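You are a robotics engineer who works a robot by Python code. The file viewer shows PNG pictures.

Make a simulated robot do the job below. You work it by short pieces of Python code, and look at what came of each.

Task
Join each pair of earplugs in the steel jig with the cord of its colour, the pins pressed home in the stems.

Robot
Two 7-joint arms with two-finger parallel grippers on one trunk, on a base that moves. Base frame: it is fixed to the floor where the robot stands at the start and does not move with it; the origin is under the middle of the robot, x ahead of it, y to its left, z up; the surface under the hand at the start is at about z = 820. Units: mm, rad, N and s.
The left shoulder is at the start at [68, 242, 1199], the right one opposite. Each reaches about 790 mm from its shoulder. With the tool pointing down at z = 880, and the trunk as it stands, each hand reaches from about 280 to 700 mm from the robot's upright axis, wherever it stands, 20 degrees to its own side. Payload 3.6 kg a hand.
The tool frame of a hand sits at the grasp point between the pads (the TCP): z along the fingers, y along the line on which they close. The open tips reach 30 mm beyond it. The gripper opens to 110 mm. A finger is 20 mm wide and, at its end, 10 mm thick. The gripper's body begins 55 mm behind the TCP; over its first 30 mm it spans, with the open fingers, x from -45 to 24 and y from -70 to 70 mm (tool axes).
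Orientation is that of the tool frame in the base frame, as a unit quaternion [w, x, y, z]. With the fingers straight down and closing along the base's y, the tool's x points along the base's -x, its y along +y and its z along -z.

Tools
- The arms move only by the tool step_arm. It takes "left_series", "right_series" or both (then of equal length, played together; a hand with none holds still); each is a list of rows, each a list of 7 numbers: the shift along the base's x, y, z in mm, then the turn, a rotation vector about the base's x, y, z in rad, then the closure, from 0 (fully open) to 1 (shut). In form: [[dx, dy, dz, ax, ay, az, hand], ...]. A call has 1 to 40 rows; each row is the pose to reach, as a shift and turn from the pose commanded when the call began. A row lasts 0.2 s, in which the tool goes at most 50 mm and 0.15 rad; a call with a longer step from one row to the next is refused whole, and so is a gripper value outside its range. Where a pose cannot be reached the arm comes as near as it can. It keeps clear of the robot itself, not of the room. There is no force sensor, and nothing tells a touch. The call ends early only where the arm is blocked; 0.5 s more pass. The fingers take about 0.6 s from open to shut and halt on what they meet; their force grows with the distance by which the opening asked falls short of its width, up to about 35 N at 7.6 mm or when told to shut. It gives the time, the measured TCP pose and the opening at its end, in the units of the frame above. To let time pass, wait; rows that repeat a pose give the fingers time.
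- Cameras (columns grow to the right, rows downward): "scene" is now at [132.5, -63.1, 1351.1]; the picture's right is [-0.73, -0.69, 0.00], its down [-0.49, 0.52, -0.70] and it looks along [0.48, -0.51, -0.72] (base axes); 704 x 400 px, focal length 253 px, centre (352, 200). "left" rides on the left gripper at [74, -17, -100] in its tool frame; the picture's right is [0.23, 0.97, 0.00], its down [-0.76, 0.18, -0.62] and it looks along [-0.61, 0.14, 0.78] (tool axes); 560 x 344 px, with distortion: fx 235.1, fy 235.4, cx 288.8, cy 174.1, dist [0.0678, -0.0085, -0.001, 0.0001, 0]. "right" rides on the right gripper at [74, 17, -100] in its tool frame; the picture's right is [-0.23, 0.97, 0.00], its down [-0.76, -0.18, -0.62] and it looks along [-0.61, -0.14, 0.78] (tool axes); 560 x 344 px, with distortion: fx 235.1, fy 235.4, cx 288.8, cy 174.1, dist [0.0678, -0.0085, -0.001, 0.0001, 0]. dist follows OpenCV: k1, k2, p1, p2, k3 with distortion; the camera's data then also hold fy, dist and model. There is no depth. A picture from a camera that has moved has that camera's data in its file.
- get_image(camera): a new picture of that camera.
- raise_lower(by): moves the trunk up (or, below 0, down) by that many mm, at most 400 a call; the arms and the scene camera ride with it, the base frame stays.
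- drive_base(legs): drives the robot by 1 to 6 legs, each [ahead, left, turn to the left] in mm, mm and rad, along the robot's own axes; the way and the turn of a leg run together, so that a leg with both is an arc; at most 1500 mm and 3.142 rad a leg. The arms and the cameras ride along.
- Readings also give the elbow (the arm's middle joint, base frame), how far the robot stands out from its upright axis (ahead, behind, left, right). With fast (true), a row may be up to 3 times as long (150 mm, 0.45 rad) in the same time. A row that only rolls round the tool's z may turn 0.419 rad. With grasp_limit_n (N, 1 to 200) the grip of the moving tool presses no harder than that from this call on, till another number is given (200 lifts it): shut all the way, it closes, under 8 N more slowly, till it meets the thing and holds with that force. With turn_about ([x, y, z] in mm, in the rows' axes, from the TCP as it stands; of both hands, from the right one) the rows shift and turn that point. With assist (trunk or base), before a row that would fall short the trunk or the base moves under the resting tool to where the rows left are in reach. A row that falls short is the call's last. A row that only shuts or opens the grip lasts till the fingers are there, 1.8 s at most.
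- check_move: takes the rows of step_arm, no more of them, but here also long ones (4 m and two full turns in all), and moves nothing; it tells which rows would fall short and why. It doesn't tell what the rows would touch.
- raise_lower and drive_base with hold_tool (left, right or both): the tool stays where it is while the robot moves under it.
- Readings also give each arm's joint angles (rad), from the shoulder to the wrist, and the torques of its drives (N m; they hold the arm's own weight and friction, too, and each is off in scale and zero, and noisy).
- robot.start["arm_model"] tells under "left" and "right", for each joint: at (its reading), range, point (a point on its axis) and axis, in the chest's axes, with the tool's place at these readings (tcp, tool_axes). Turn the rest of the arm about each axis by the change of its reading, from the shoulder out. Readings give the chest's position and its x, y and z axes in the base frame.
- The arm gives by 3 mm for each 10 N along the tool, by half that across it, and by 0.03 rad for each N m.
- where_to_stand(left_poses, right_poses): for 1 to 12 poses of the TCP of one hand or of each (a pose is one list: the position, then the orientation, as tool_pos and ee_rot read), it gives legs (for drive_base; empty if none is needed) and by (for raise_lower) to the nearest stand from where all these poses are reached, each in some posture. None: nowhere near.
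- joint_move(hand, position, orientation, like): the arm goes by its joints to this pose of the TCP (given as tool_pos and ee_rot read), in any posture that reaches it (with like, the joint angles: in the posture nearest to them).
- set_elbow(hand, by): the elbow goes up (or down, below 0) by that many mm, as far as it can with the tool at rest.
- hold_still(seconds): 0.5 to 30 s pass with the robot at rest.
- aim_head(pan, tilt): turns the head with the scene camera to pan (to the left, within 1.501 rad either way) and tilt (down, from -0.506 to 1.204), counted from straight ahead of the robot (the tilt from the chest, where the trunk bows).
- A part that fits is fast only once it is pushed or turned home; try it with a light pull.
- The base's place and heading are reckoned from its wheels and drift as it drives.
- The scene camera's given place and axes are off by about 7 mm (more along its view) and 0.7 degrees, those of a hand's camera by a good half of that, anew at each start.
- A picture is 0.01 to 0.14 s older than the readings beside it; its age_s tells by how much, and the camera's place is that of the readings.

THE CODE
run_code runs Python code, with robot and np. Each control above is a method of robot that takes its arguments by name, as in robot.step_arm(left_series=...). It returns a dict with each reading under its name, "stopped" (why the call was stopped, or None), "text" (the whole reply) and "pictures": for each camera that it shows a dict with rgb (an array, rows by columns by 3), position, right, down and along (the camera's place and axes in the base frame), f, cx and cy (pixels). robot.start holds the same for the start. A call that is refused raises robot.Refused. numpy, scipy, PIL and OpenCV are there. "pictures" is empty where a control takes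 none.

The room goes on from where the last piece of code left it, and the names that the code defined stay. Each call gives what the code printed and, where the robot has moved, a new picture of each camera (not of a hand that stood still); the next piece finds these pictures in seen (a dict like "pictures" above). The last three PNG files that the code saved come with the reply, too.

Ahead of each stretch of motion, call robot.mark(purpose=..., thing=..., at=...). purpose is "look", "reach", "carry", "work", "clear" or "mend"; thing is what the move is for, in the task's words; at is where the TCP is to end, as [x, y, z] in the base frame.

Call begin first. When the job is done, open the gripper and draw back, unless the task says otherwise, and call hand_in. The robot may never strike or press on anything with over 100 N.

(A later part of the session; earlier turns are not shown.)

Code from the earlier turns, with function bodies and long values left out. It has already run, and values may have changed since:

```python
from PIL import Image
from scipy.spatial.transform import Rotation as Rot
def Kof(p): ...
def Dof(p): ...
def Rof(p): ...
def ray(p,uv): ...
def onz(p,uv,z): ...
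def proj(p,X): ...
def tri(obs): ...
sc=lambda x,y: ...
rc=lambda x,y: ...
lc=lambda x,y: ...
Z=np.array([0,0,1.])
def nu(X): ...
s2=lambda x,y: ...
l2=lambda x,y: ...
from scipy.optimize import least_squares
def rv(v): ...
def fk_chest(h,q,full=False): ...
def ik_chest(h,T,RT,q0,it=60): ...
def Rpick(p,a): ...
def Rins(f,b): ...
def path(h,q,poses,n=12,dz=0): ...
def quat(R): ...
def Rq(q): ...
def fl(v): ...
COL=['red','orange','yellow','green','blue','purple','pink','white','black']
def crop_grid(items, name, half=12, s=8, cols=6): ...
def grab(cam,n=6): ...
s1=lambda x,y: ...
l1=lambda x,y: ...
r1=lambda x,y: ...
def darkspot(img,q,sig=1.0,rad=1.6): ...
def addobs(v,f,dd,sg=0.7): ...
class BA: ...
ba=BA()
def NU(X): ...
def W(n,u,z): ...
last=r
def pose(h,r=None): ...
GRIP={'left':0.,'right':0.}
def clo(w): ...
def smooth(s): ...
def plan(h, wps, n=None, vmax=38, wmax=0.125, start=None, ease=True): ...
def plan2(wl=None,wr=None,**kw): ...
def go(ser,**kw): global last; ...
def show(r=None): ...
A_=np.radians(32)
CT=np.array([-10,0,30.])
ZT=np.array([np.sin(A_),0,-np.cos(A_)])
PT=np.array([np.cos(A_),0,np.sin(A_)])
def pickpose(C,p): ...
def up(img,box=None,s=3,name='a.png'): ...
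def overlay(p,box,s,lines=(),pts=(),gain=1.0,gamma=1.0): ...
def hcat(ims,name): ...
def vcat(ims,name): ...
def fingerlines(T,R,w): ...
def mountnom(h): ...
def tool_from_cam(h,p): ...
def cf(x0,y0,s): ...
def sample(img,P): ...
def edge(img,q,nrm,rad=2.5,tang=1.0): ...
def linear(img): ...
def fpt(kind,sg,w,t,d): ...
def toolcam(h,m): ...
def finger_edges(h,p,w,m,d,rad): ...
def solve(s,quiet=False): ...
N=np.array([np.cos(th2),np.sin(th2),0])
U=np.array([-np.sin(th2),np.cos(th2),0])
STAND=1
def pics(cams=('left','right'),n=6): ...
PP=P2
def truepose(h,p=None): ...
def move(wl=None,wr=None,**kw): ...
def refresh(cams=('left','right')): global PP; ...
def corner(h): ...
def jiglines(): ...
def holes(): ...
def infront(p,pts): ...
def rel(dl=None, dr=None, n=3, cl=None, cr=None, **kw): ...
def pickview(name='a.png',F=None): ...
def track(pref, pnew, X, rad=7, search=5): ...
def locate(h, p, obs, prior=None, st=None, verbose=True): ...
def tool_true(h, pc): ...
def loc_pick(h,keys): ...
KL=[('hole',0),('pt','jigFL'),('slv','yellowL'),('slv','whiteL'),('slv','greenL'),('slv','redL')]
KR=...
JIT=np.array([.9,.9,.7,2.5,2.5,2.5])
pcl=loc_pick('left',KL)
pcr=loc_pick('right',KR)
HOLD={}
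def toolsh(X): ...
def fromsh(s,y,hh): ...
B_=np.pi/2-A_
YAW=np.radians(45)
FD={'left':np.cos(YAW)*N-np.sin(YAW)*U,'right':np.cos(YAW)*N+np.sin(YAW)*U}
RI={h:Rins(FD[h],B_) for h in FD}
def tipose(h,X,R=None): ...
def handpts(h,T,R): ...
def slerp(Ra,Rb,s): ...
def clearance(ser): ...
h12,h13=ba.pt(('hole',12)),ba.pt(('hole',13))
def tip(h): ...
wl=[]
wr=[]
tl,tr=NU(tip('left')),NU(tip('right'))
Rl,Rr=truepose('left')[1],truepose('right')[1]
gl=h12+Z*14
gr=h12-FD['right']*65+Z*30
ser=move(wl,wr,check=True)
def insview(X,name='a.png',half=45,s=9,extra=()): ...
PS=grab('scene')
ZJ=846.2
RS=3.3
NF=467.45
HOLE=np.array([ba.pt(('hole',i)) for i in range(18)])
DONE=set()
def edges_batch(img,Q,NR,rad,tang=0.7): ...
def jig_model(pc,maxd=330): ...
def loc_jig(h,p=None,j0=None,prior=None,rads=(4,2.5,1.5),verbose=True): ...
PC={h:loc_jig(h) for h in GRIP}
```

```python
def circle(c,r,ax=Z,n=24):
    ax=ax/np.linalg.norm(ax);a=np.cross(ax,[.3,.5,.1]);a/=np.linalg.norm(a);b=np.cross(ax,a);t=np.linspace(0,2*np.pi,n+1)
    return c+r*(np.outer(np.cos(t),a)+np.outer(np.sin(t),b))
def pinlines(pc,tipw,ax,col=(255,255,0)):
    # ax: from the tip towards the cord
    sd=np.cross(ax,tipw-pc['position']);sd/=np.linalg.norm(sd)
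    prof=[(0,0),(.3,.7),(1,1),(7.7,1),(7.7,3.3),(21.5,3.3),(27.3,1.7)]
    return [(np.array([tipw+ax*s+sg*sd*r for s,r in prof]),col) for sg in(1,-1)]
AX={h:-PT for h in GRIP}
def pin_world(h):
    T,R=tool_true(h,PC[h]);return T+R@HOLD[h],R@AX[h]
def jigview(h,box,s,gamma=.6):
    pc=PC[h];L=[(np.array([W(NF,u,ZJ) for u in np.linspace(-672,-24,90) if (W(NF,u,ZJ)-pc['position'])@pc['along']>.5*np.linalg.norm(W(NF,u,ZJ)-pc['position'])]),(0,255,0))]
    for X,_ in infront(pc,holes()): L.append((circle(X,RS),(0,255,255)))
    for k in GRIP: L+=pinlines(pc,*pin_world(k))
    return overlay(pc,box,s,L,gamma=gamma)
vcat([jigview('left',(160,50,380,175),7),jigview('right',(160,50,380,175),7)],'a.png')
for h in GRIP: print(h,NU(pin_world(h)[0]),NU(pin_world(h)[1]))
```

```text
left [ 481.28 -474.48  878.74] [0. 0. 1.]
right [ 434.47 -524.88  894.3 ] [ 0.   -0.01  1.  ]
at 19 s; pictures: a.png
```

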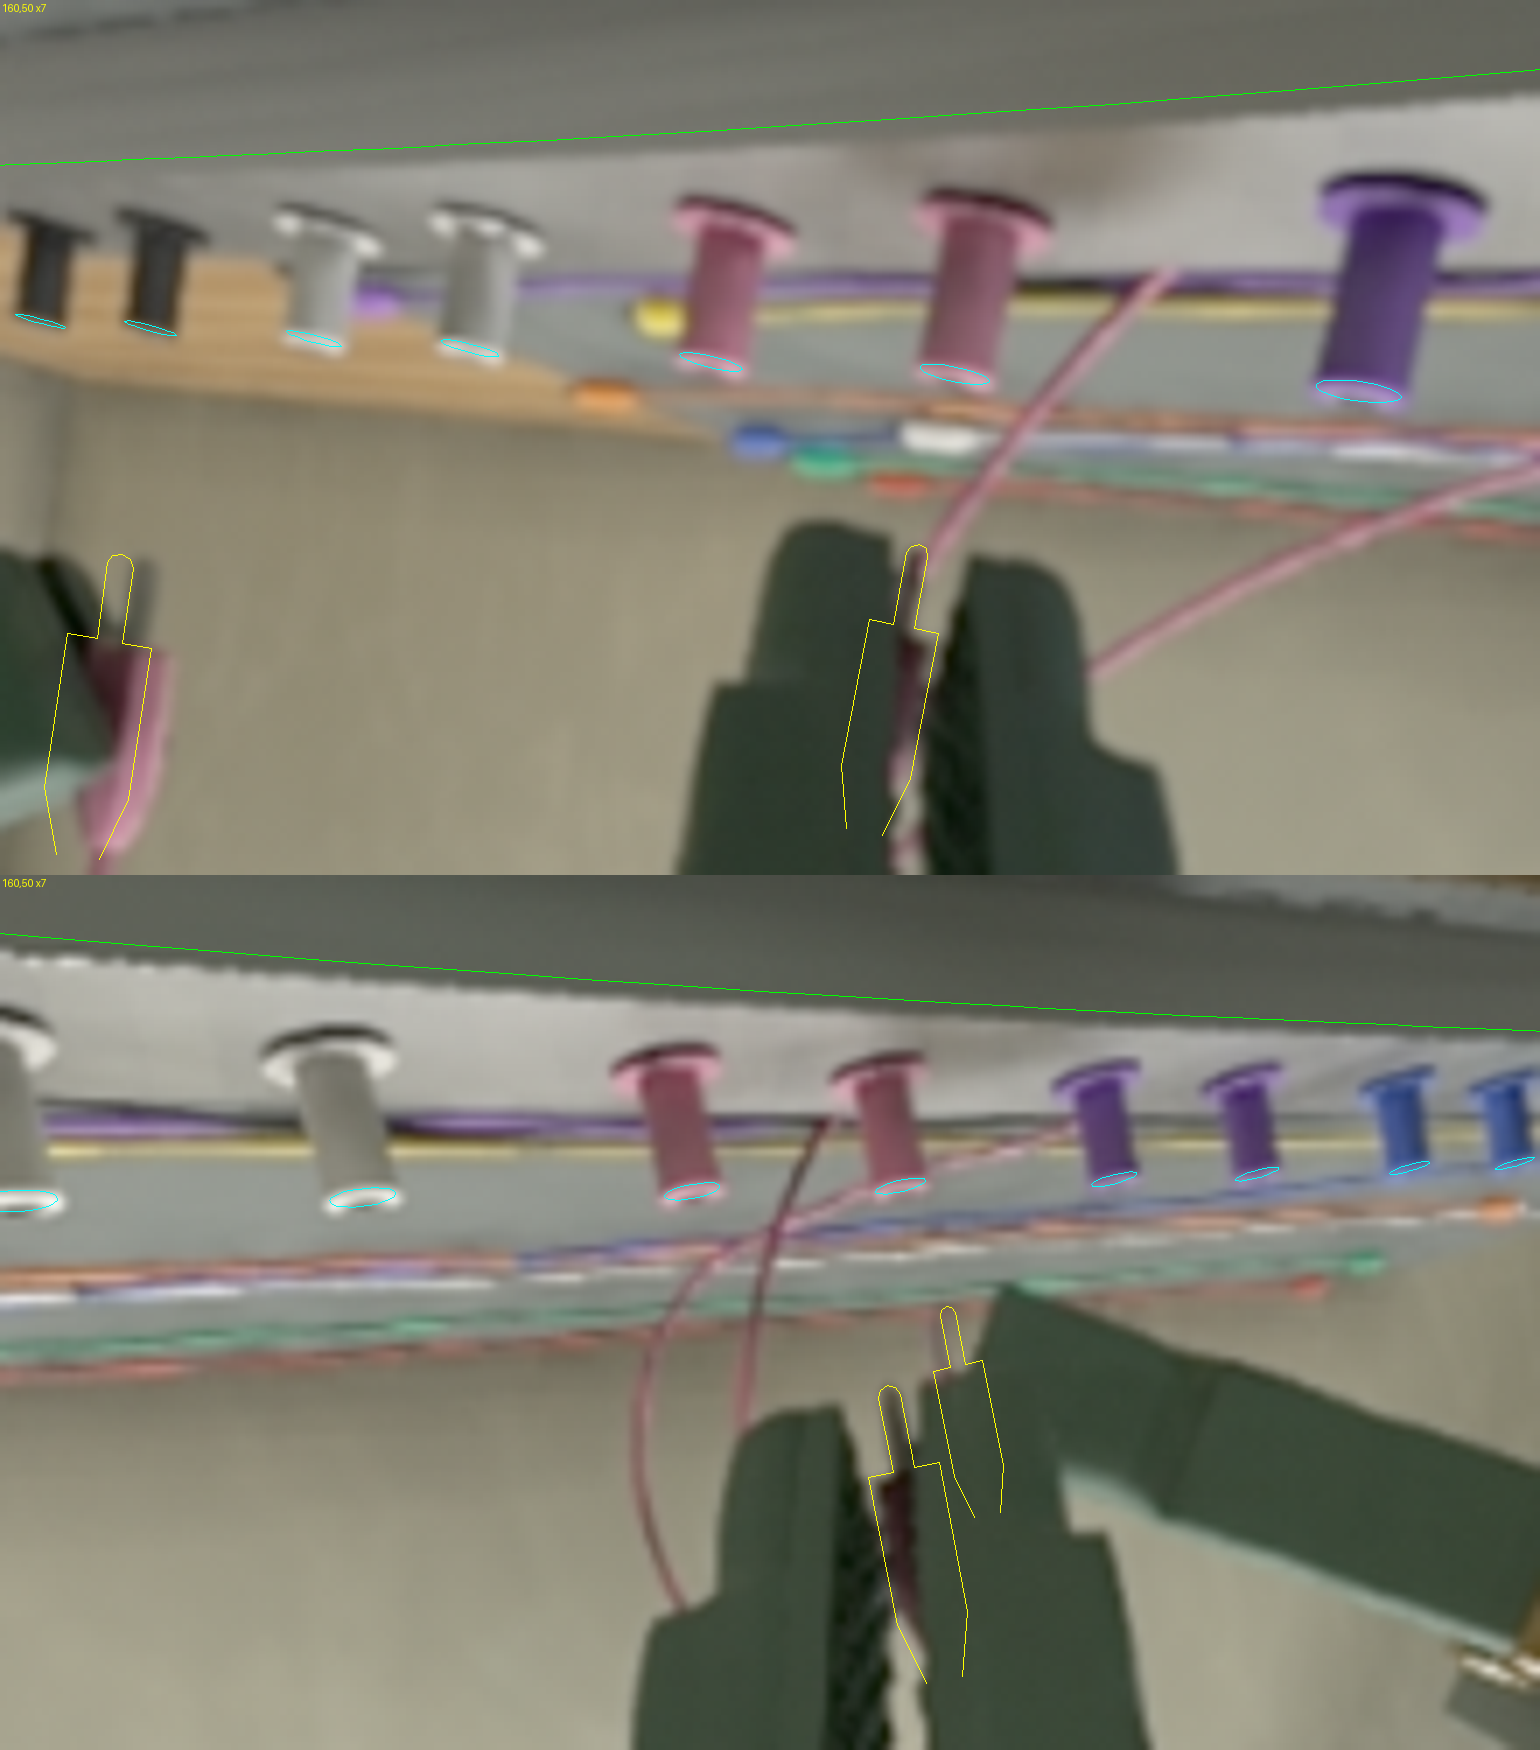

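```python
ZJ=848.2
def relocate(verbose=True,j0=None):
    global PC
    PC={h:loc_jig(h,verbose=verbose,j0=None if j0 is None else j0[h]) for h in GRIP}
relocate()
fa=cf(150,115,13);fb=cf(270,115,13);fc=cf(268,95,13)
def set_hold(h,own,oth):
    o='right' if h=='left' else 'left'
    X,e=tri([(PC[h],own),(PC[o],oth)]);T,R=tool_true(h,PC[h]);HOLD[h]=R.T@(X-T);print(h,'tip',NU(X),e,'s,y,h',toolsh(HOLD[h]))
def axis_tilt(h,q1,q2):
    # pitch of the pin in its hand from two points on its axis in the other camera
    o='right' if h=='left' else 'left';T,R=tool_true(h,PC[h]);P=[]
    for q in(q1,q2):
        a,d=ray(PC[o],q);a=R.T@(a-T);d=R.T@d;P.append(a+d*(HOLD[h][1]-a[1])/d[1])
    v=P[1]-P[0];v/=np.linalg.norm(v);print(h,'axis',[toolsh(x) for x in P],'pitch deg',np.degrees(np.arcsin(v@ZT)).round(1));return v
set_hold('left',fb(278,178),fc(334,212));set_hold('right',fc(247,360),fa(402,188))
axis_tilt('right',fa(402,188),fa(318,738));axis_tilt('left',fc(334,212),fc(350,335))
vcat([jigview('left',(160,50,380,175),7),jigview('right',(160,50,380,175),7)],'a.png')
print(NU(HOLE[12]))
```

```text
left jit [-0.65 -0.4   0.76] [ 0.15 -0.34  2.81] [ 0.18 -0.28] med 0.16 147 {10: -0.05, 11: -0.04, 12: 0.02, 13: 0.07, 14: -0.17, 15: -0.35, 16: 0.15, 17: 0.1}
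right jit [-1.39 -0.75  0.19] [ 3.34  0.06 -0.69] [ 0.15 -0.32] med 0.1 139 {9: 0.01, 10: -0.04, 11: 0.01, 12: 0.01, 13: 0.09, 14: -0.09, 15: 0.14, 16: -0.03}
left tip [ 482.36 -475.27  878.64] [0.56, 0.56] s,y,h [17.35  0.2   1.25]
right tip [ 435.84 -523.54  894.02] [0.01, 0.01] s,y,h [18.48 -0.04  1.14]
right axis [array([18.47, -0.04,  1.14]), array([-8.28, -0.04,  1.25])] pitch deg 0.2
left axis [array([17.92,  0.2 ,  1.29]), array([9.46, 0.2 , 0.72])] pitch deg -3.9
[ 483.64 -476.09  862.62]
at 19 s; pictures: a.png
```

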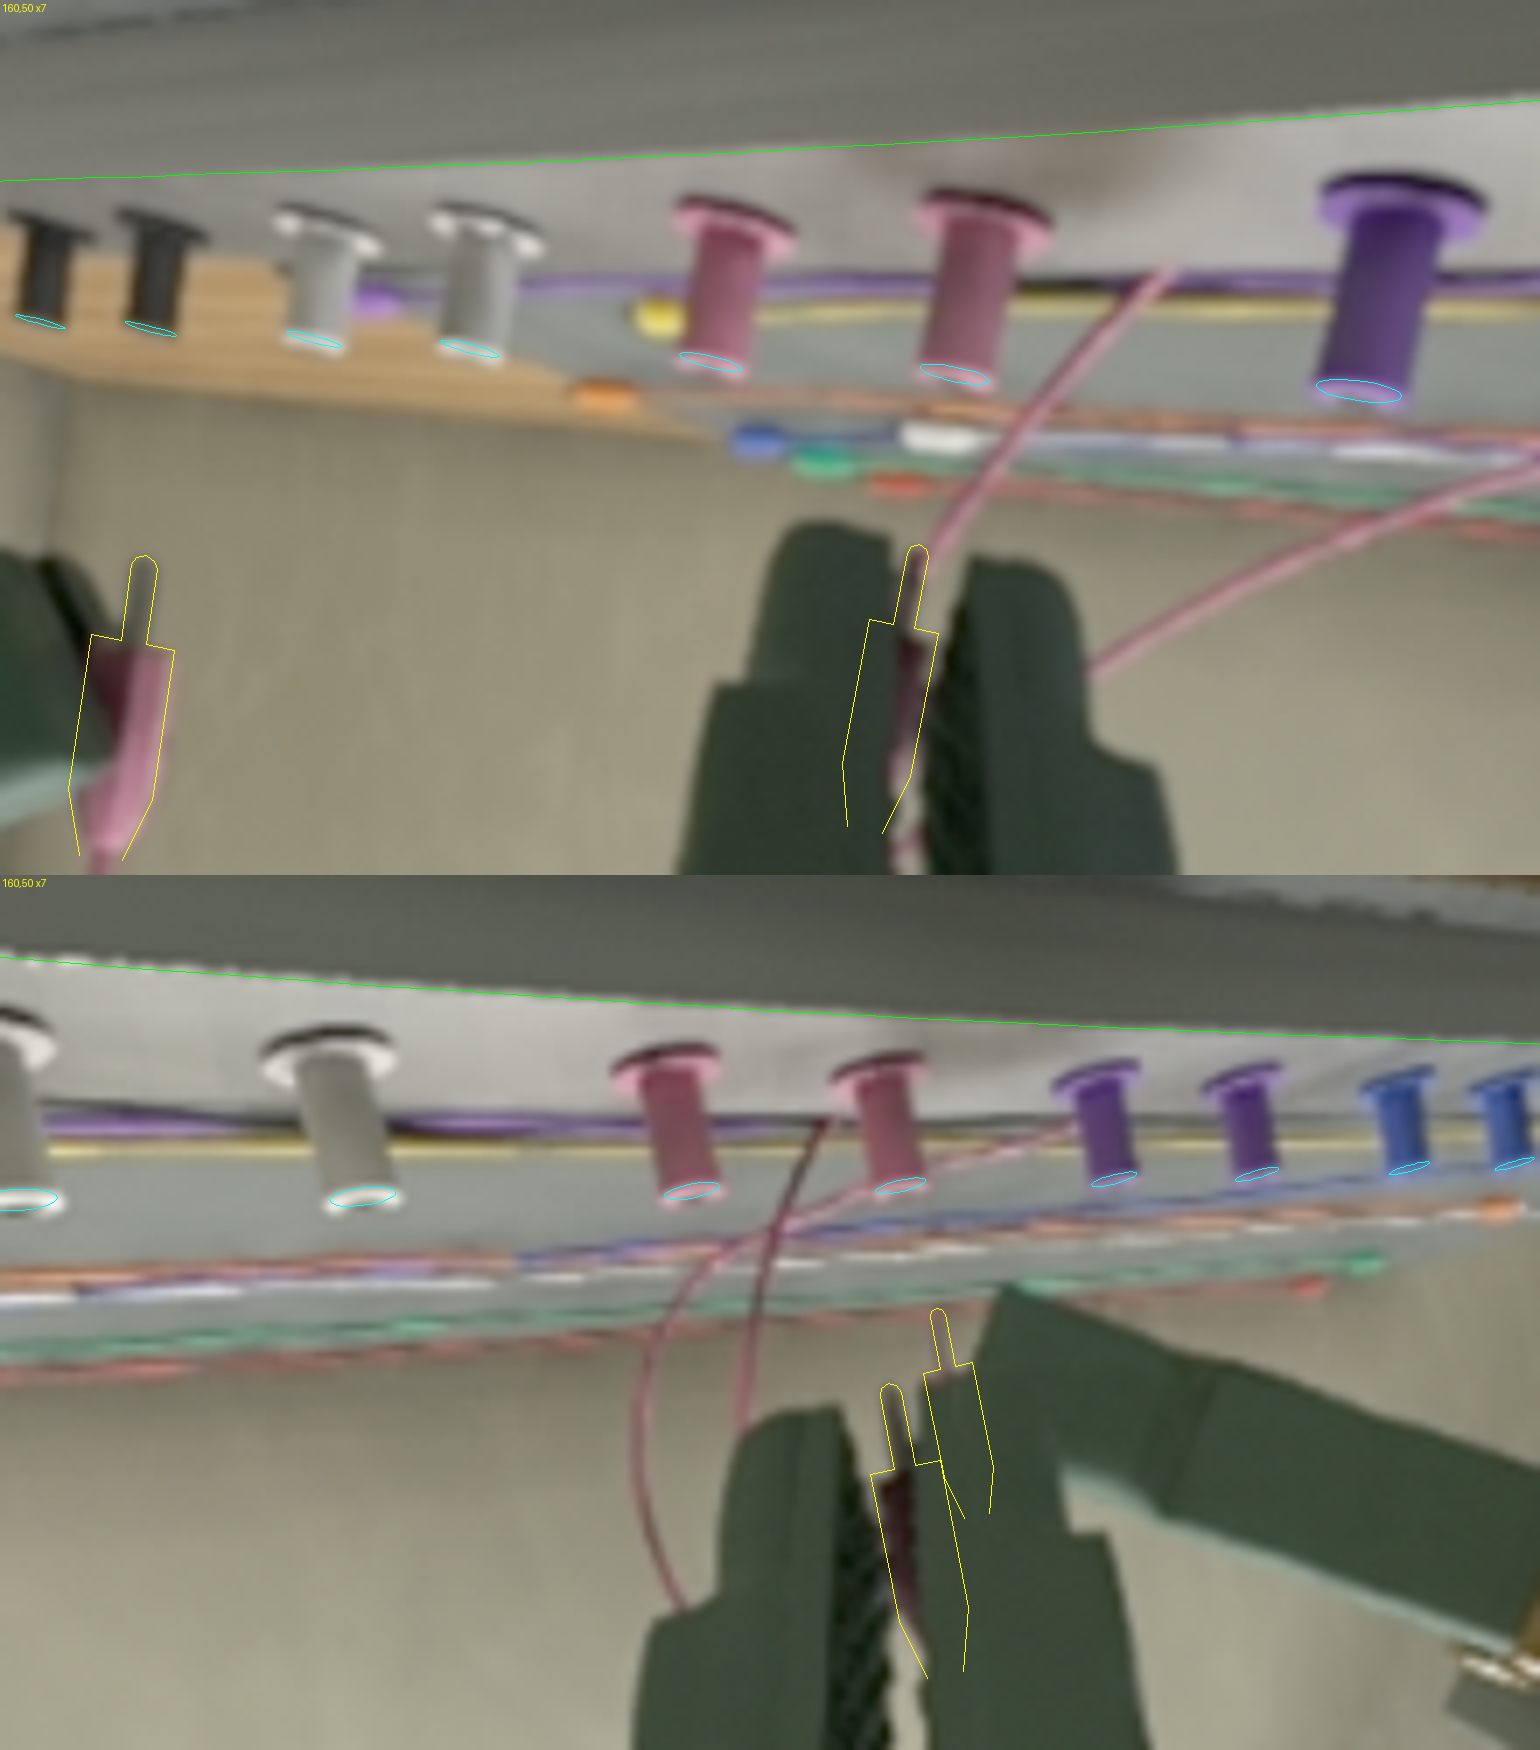

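```python
ZJ=848.0;ZTOP=863.0
def err(h,i): 
    e=NU(pin_world(h)[0]-HOLE[i]);e[2]=pin_world(h)[0][2]-ZTOP;return e
def one(h,d,**kw):
    c=kw.pop('c',None)
    return rel(d,None,cl=c,**kw) if h=='left' else rel(None,d,cr=c,**kw)
def closeup(h,i,name='a.png',half=26,s=15,dz=4,draw=True):
    ims=[]
    for k in(h,'right' if h=='left' else 'left'):
        pc=PC[k];c=np.round(proj(pc,HOLE[i]+Z*dz)).astype(int);b=(c[0]-half,c[1]-half,c[0]+half,c[1]+half)
        top=HOLE[i].copy();top[2]=ZTOP;tp,ax=pin_world(h)
        pts=[(top,(0,255,255)),(top-Z*8,(0,255,255)),(tp,(255,255,0)),(tp+ax*7.7,(255,255,0))] if draw else []
        im=overlay(pc,b,s,pts=pts,gamma=.6);ims.append(im.transpose(Image.ROTATE_180))
    hcat(ims,name)
robot.mark(purpose='carry',thing='pink cord, left pin',at=fl(np.array(last['left_tool_pos'])-Z*13.6))
e=err('left',12);print(e)
one('left',[[-e[0]*.6,-e[1]*.6,-4],[-e[0],-e[1],-9],[-e[0],-e[1],-12.5],[-e[0],-e[1],2-e[2]]])
relocate();print(err('left',12));closeup('left',12)
```

```text
[-1.27  0.82 15.64]
left asked [  1.27  -0.82 -13.64] got [  1.96  -2.41 -14.11] rot [-0.18 -1.73  0.63] w 5.0
left jit [-0.92  1.32  0.15] [ 1.87 -0.09  2.49] [ 0.16 -0.25] med 0.15 137 {10: -0.06, 11: -0.1, 12: 0.06, 13: -0.02, 14: 0.1, 15: 0.11, 16: 0.05, 17: 0.05}
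right jit [-1.68 -0.51  0.24] [ 2.89 -0.17 -1.76] [ 0.14 -0.19] med 0.13 140 {9: 0.04, 10: -0.04, 11: -0.0, 12: 0.09, 13: 0.0, 14: 0.02, 15: 0.17, 16: -0.07}
[0.44 0.13 0.75]
at 20 s; pictures: scene, left, a.png
```

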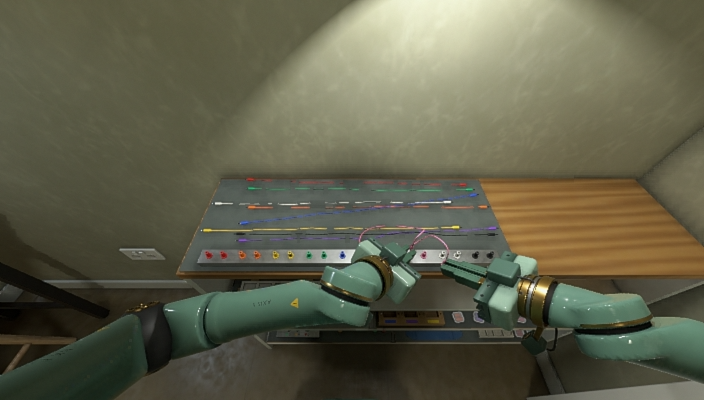

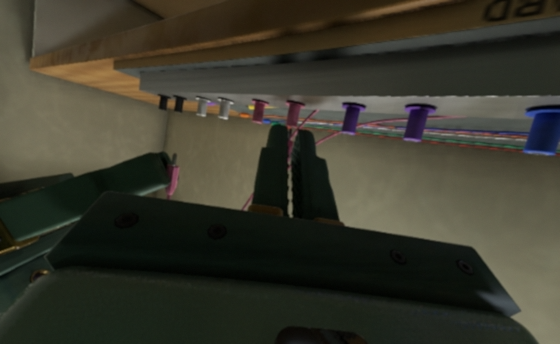

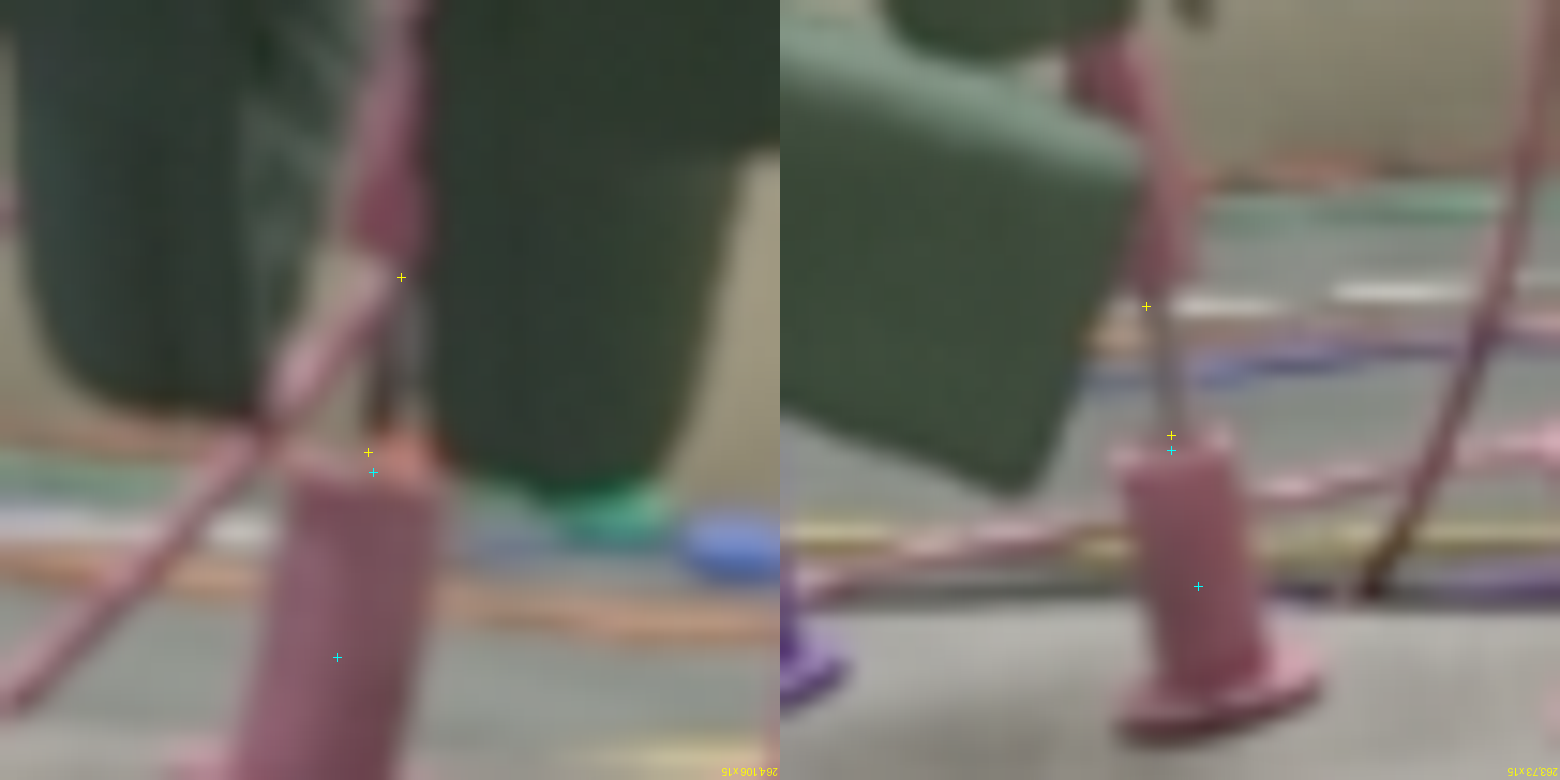

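```python
robot.mark(purpose='work',thing='pink cord, left pin into stem',at=fl(np.array(last['left_tool_pos'])-Z*9))
tq0=np.array(last['left_joint torques'])
one('left',[[-.2,0,-3.8]],n=2)
relocate(False);print(err('left',12),np.array(last['left_joint torques'])-tq0);closeup('left',12)
```

```text
left asked [-0.2  0.  -3.8] got [-0.76 -0.72 -2.68] rot [-1.41 -1.18 -0.15] w 5.0
[-0.02  0.09 -1.97] [-0.84  1.66 -0.36 -1.17  0.32 -0.01 -0.01]
at 21 s; pictures: scene, a.png
```

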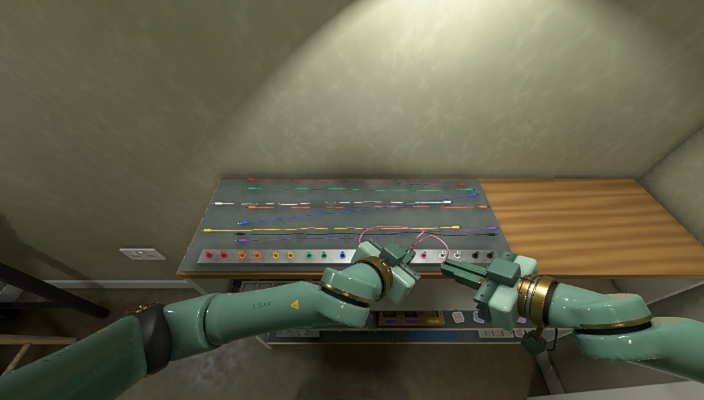

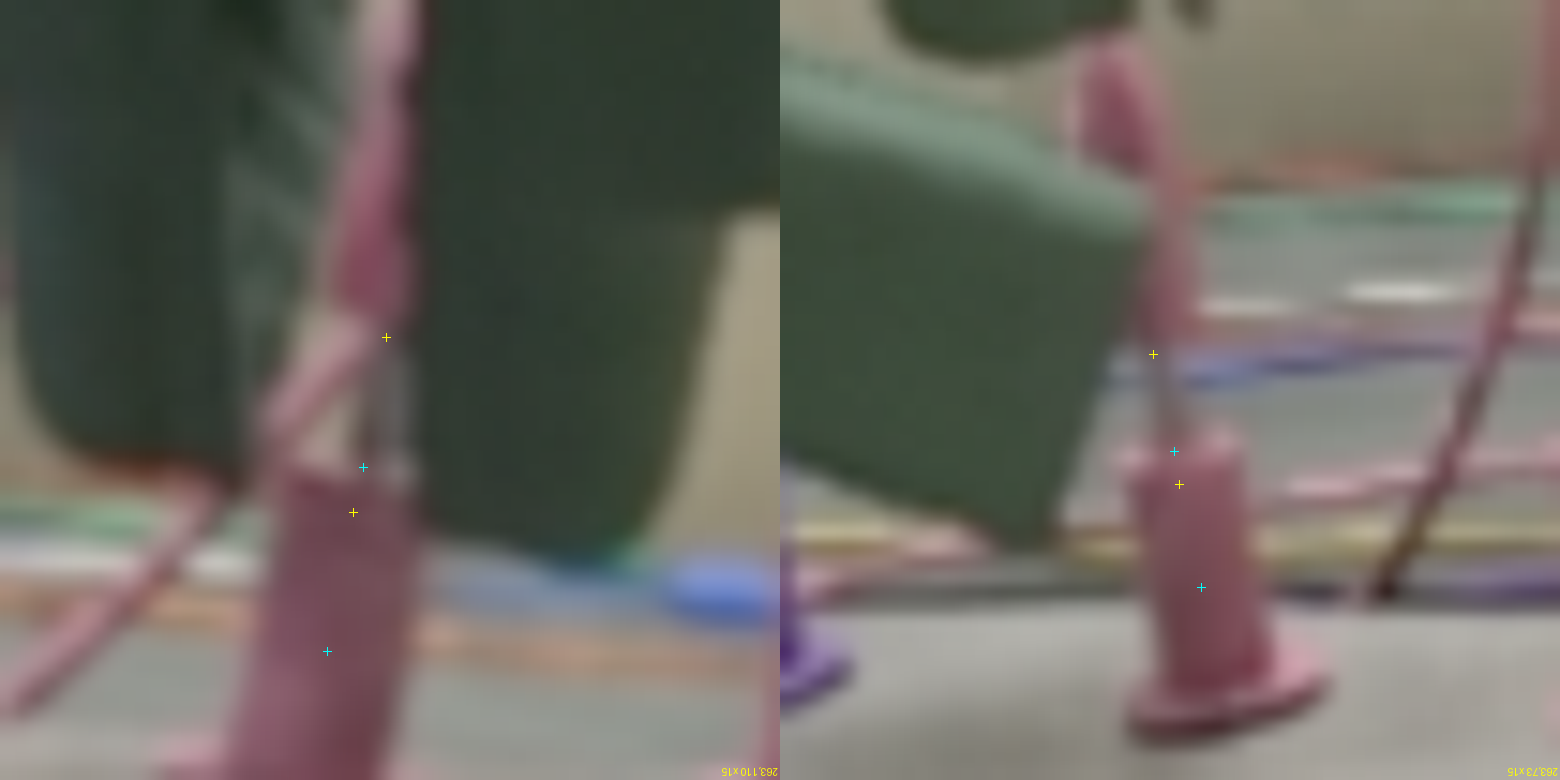

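```python
def force(h,tq0,r=None):
    r=r or last;t,R,pts,axs=fk_chest(h,r[h+'_joint angles'],True);C=np.array(r['chest axes']).T
    x=t+R@HOLD[h];J=np.cross(axs,x-pts)/1000;w=1/np.array([.5,.5,.35,.35,.12,.12,.08])
    F=np.linalg.lstsq(J*w[:,None],(np.array(r[h+'_joint torques'])-tq0)*w,rcond=None)[0];return NU(C@F)
print('F before',force('left',tq0))
one('left',[[0,0,-8.3]],n=4)
relocate(False);print(err('left',12),'F',force('left',tq0));closeup('left',12)
```

```text
F before [ 0.78 -0.73 -3.09]
left asked [ 0.   0.  -8.3] got [-0.77  2.17 -6.23] rot [-4.35 -1.38 -0.63] w 5.0
[-0.2  -0.02 -8.49] F [ 0.24  0.3  -5.41]
at 22 s; pictures: scene, left, a.png
```

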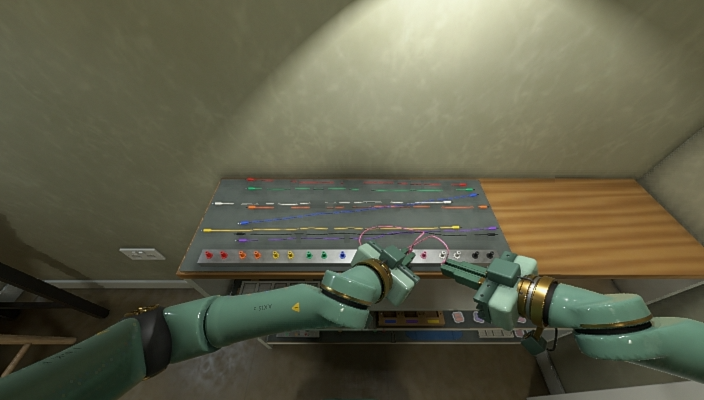

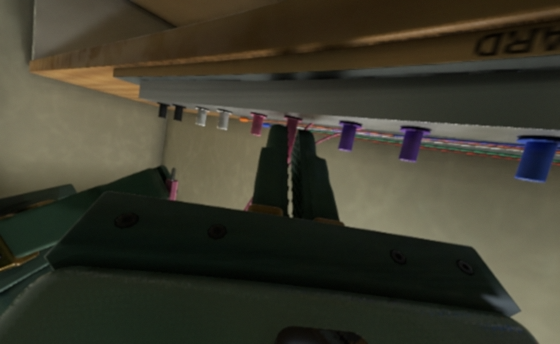

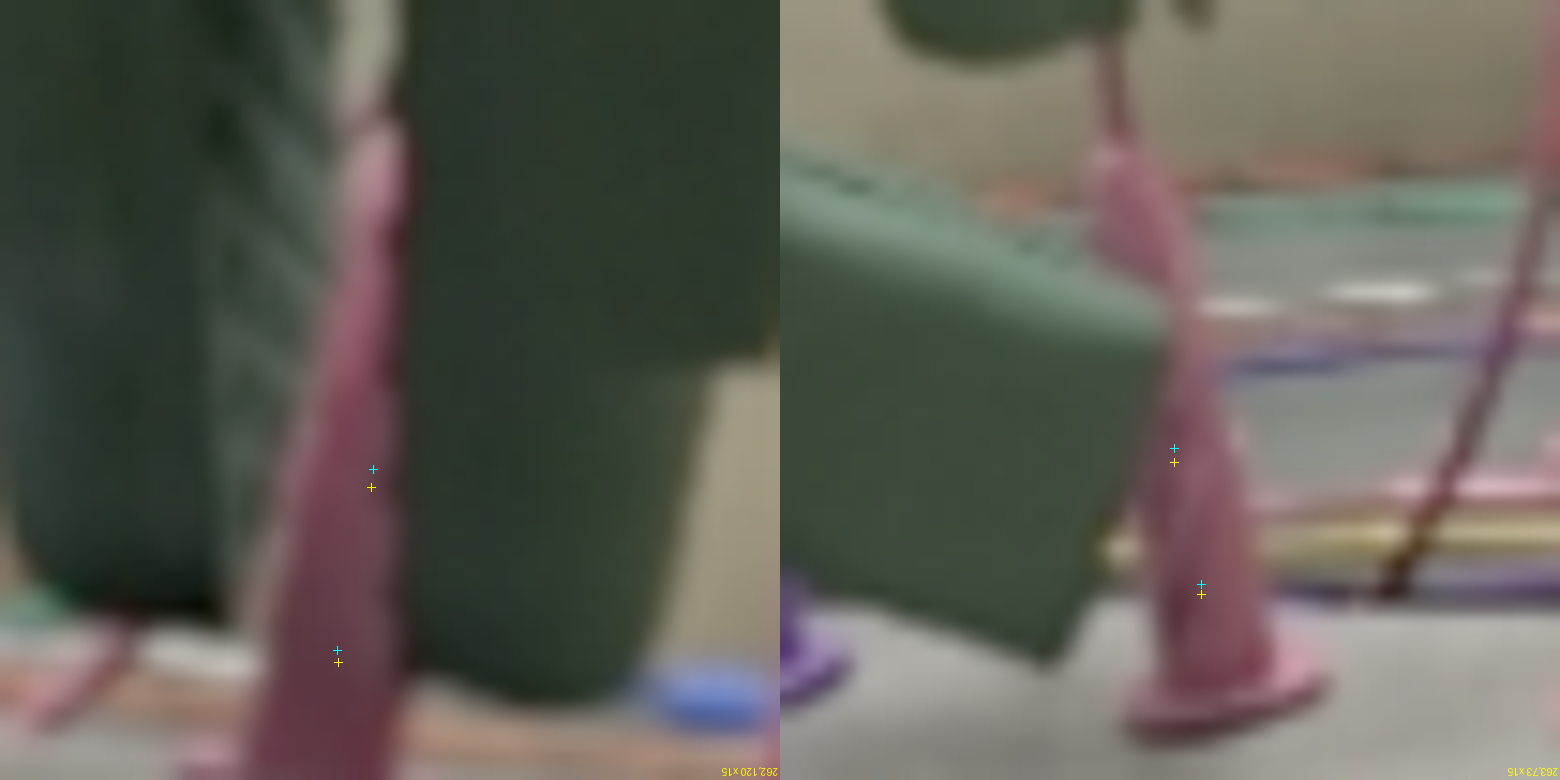

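```python
one('left',[[0,0,-3]],n=2)
relocate(False);print(err('left',12),'F',force('left',tq0));closeup('left',12)
```

```text
left asked [ 0.  0. -3.] got [ 1.28  0.31 -1.52] rot [-7.45 -9.24  1.91] w 5.0
[-0.43 -0.15 -9.04] F [ -1.63   2.58 -10.06]
at 23 s; pictures: scene, a.png
```

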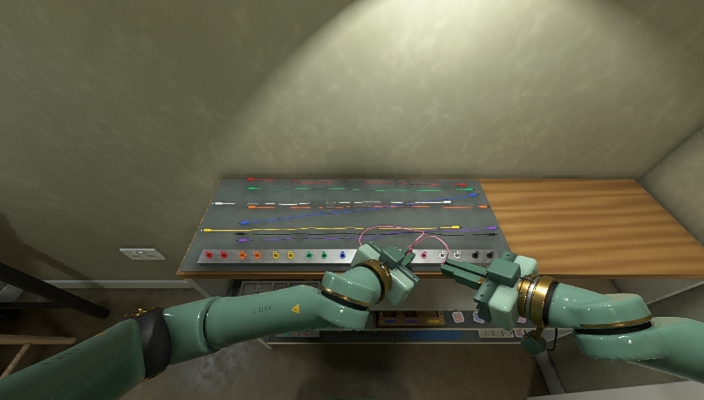

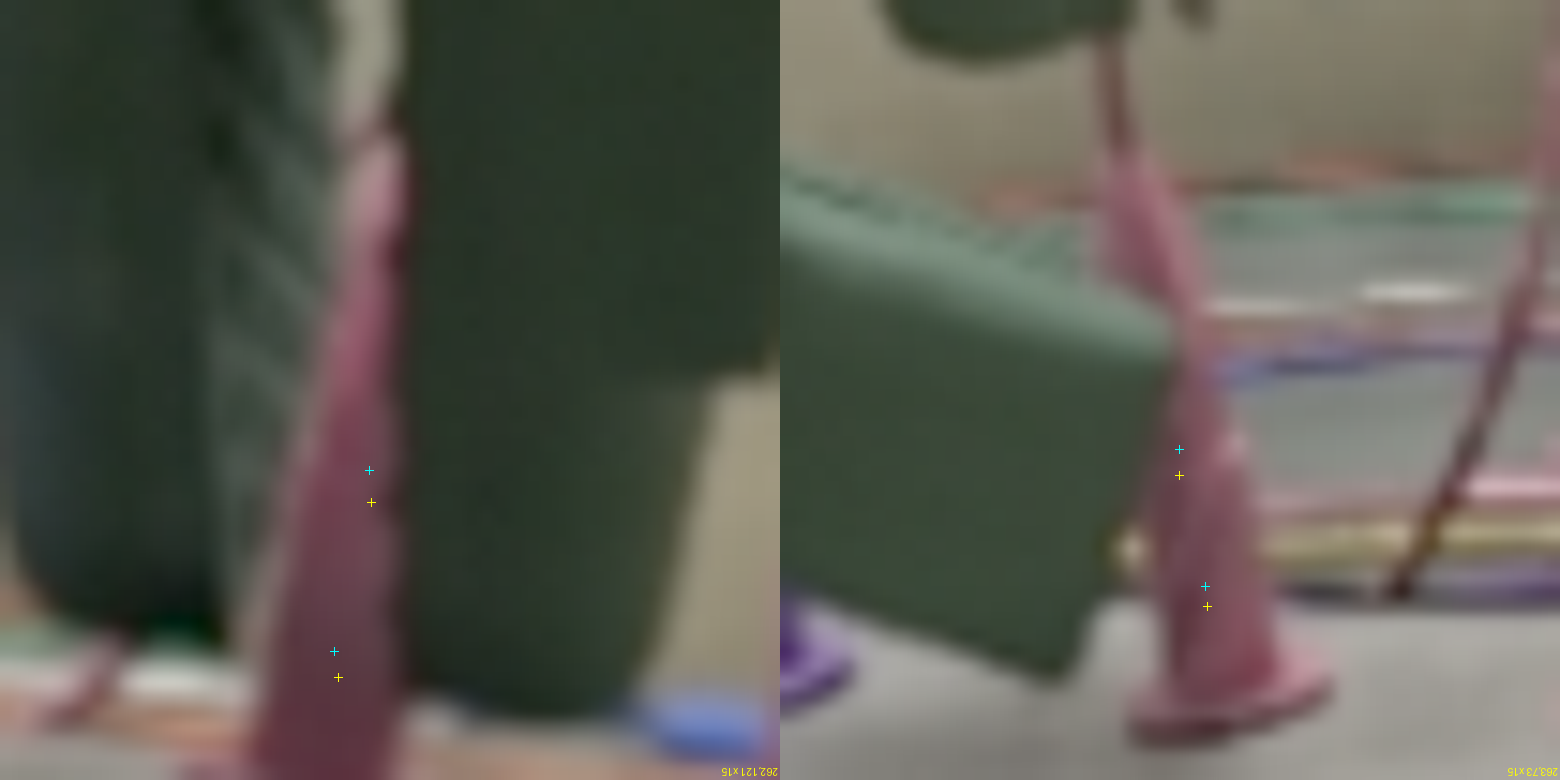

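```python
robot.mark(purpose='work',thing='pink cord, light pull on the left pin',at=fl(np.array(last['left_tool_pos'])+Z*2))
one('left',[[0,0,7.8]],n=3)
relocate(False);print(err('left',12),'F',force('left',tq0));closeup('left',12)
```

```text
left asked [0.  0.  7.8] got [-1.   -0.26  2.8 ] rot [18.23 17.3  -0.61] w 5.0
[-0.63  0.12 -8.7 ] F [-0.17  1.17  5.07]
at 24 s; pictures: scene, a.png
```

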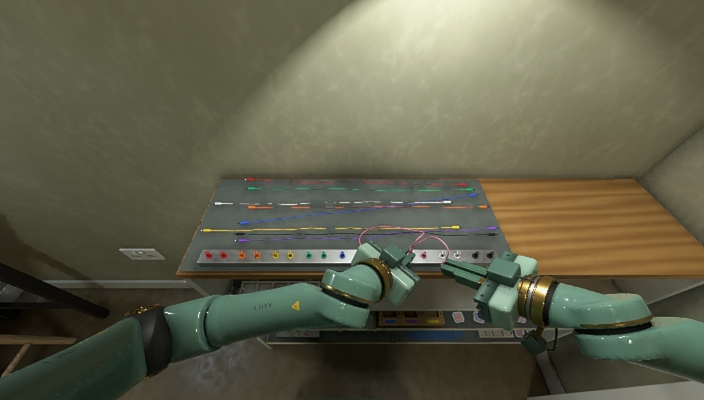

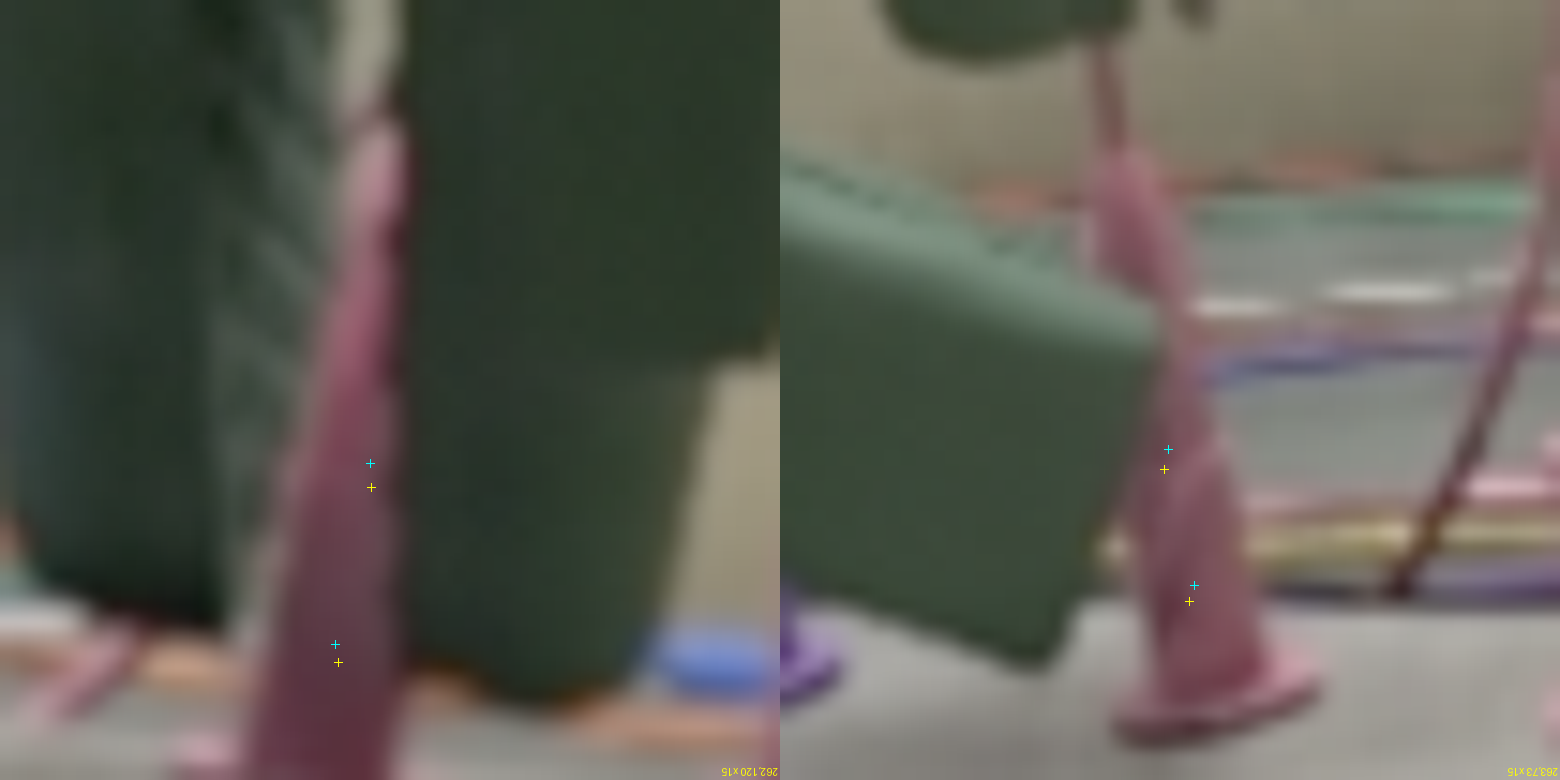

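```python
DONE.add(12)
def truepose(h,p=None):
    if p is None and h in PC and PC[h]['rgb'] is PP[h]['rgb']: return tool_true(h,PC[h])
    pc=ba.corr(h,STAND,p or PP[h]);return tool_true(h,pc)
def top(i): x=HOLE[i].copy();x[2]=ZTOP;return x
def swap(i_done,i_next,unload=2.3,hz=3.5,check=False):
    # left lets go and backs off; right comes over its hole
    T,R=truepose('left');tl=tip('left');trr=tip('right')
    wl=[(*tipose('left',tl-FD['left']*16+Z*(2-unload)),clo(14)),(*tipose('left',top(i_next)-FD['left']*65+Z*(30-unload)),clo(14))]
    g=top(i_next)+Z*hz
    wr=[(*tipose('right',trr+(g-trr)*.15),1.),(*tipose('right',g+Z*9-FD['right']*4),1.),(*tipose('right',g),1.)]
    g0=GRIP['left'];GRIP['left']=clo(14)
    n=7;sl=plan('left',wl,n=n,start=truepose('left'));sr=plan('right',wr,n=n,start=truepose('right'));GRIP['left']=g0
    sl=[fl([0,0,-unload,0,0,0,clo(14)])]*2+sl;sr=[fl([0,0,0,0,0,0,1])]*2+sr
    ser=dict(left_series=sl,right_series=sr)
    if check: print(robot.check_move(**ser)['text']);clearance(ser);return
    robot.mark(purpose='carry',thing=COL[i_next//2]+' cord, right pin (left hand lets go)',at=fl(wr[-1][0]))
    go(ser);refresh();relocate(False)
swap(12,13,check=True)
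```

```text
every row is in reach
left [(852, 886, 830, 494), (852, 886, 830, 494), (854, 888, 831, 491), (854, 888, 831, 484), (856, 889, 832, 475), (864, 897, 840, 466), (877, 910, 853, 457), (887, 920, 863, 451), (891, 924, 867, 448)]
right [(895, 928, 871, 447), (895, 928, 871, 447), (894, 927, 870, 449), (891, 924, 867, 455), (887, 920, 863, 468), (883, 916, 859, 482), (877, 910, 853, 491), (871, 904, 847, 494), (868, 901, 844, 494)]
at 24 s; pictures: scene
```

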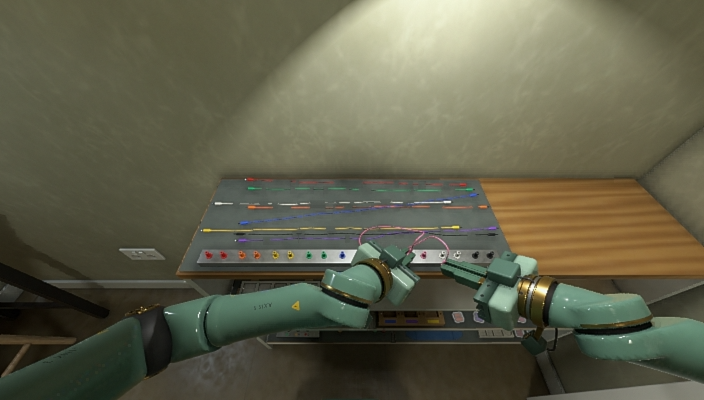

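```python
def swap(i_next,unload=2.3,hz=3.5,check=False):
    tl=tip('left');trr=tip('right')
    wl=[(*tipose('left',tl-FD['left']*16+Z*(2-unload)),clo(14)),(*tipose('left',top(i_next)-FD['left']*65+Z*(30-unload)),clo(14))]
    g=top(i_next)+Z*hz
    wr=[(*tipose('right',trr+(g-trr)*.15),1.),(*tipose('right',g+Z*9-FD['right']*4),1.),(*tipose('right',g),1.)]
    g0=GRIP['left'];GRIP['left']=clo(14)
    n=7;sl=plan('left',wl,n=n,start=truepose('left'));sr=plan('right',wr,n=n,start=truepose('right'));GRIP['left']=g0
    sl=[fl([0,0,-unload,0,0,0,1]),fl([0,0,-unload,0,0,0,clo(14)])]+sl;sr=[fl([0,0,0,0,0,0,1])]*2+sr
    ser=dict(left_series=sl,right_series=sr)
    if check: print(robot.check_move(**ser)['text']);clearance(ser);return
    robot.mark(purpose='carry',thing=COL[i_next//2]+' cord, right pin (left hand lets go)',at=fl(wr[-1][0]))
    go(ser);refresh();relocate(False)
swap(13);show();print(err('right',13));closeup('right',13)
```

```text
left [ 418.25 -442.65  915.9 ] w 14.1 q [0.478, 0.232, -1.216, 2.171, 0.274, -1.396, 0.997] elb [247.67 -65.95 908.6 ]
right [ 464.24 -524.95  890.9 ] w 5.2 q [0.426, 1.157, -0.974, 2.288, 0.44, -0.531, 0.75] elb [ 188.93 -869.34 1061.4 ]
t 26.3 base [-30.6, -353.1, -0.276] chest [15.7, -368.8, 1201.1]
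[0.44 2.76 3.26]
at 26 s; pictures: scene, right, left, a.png
```

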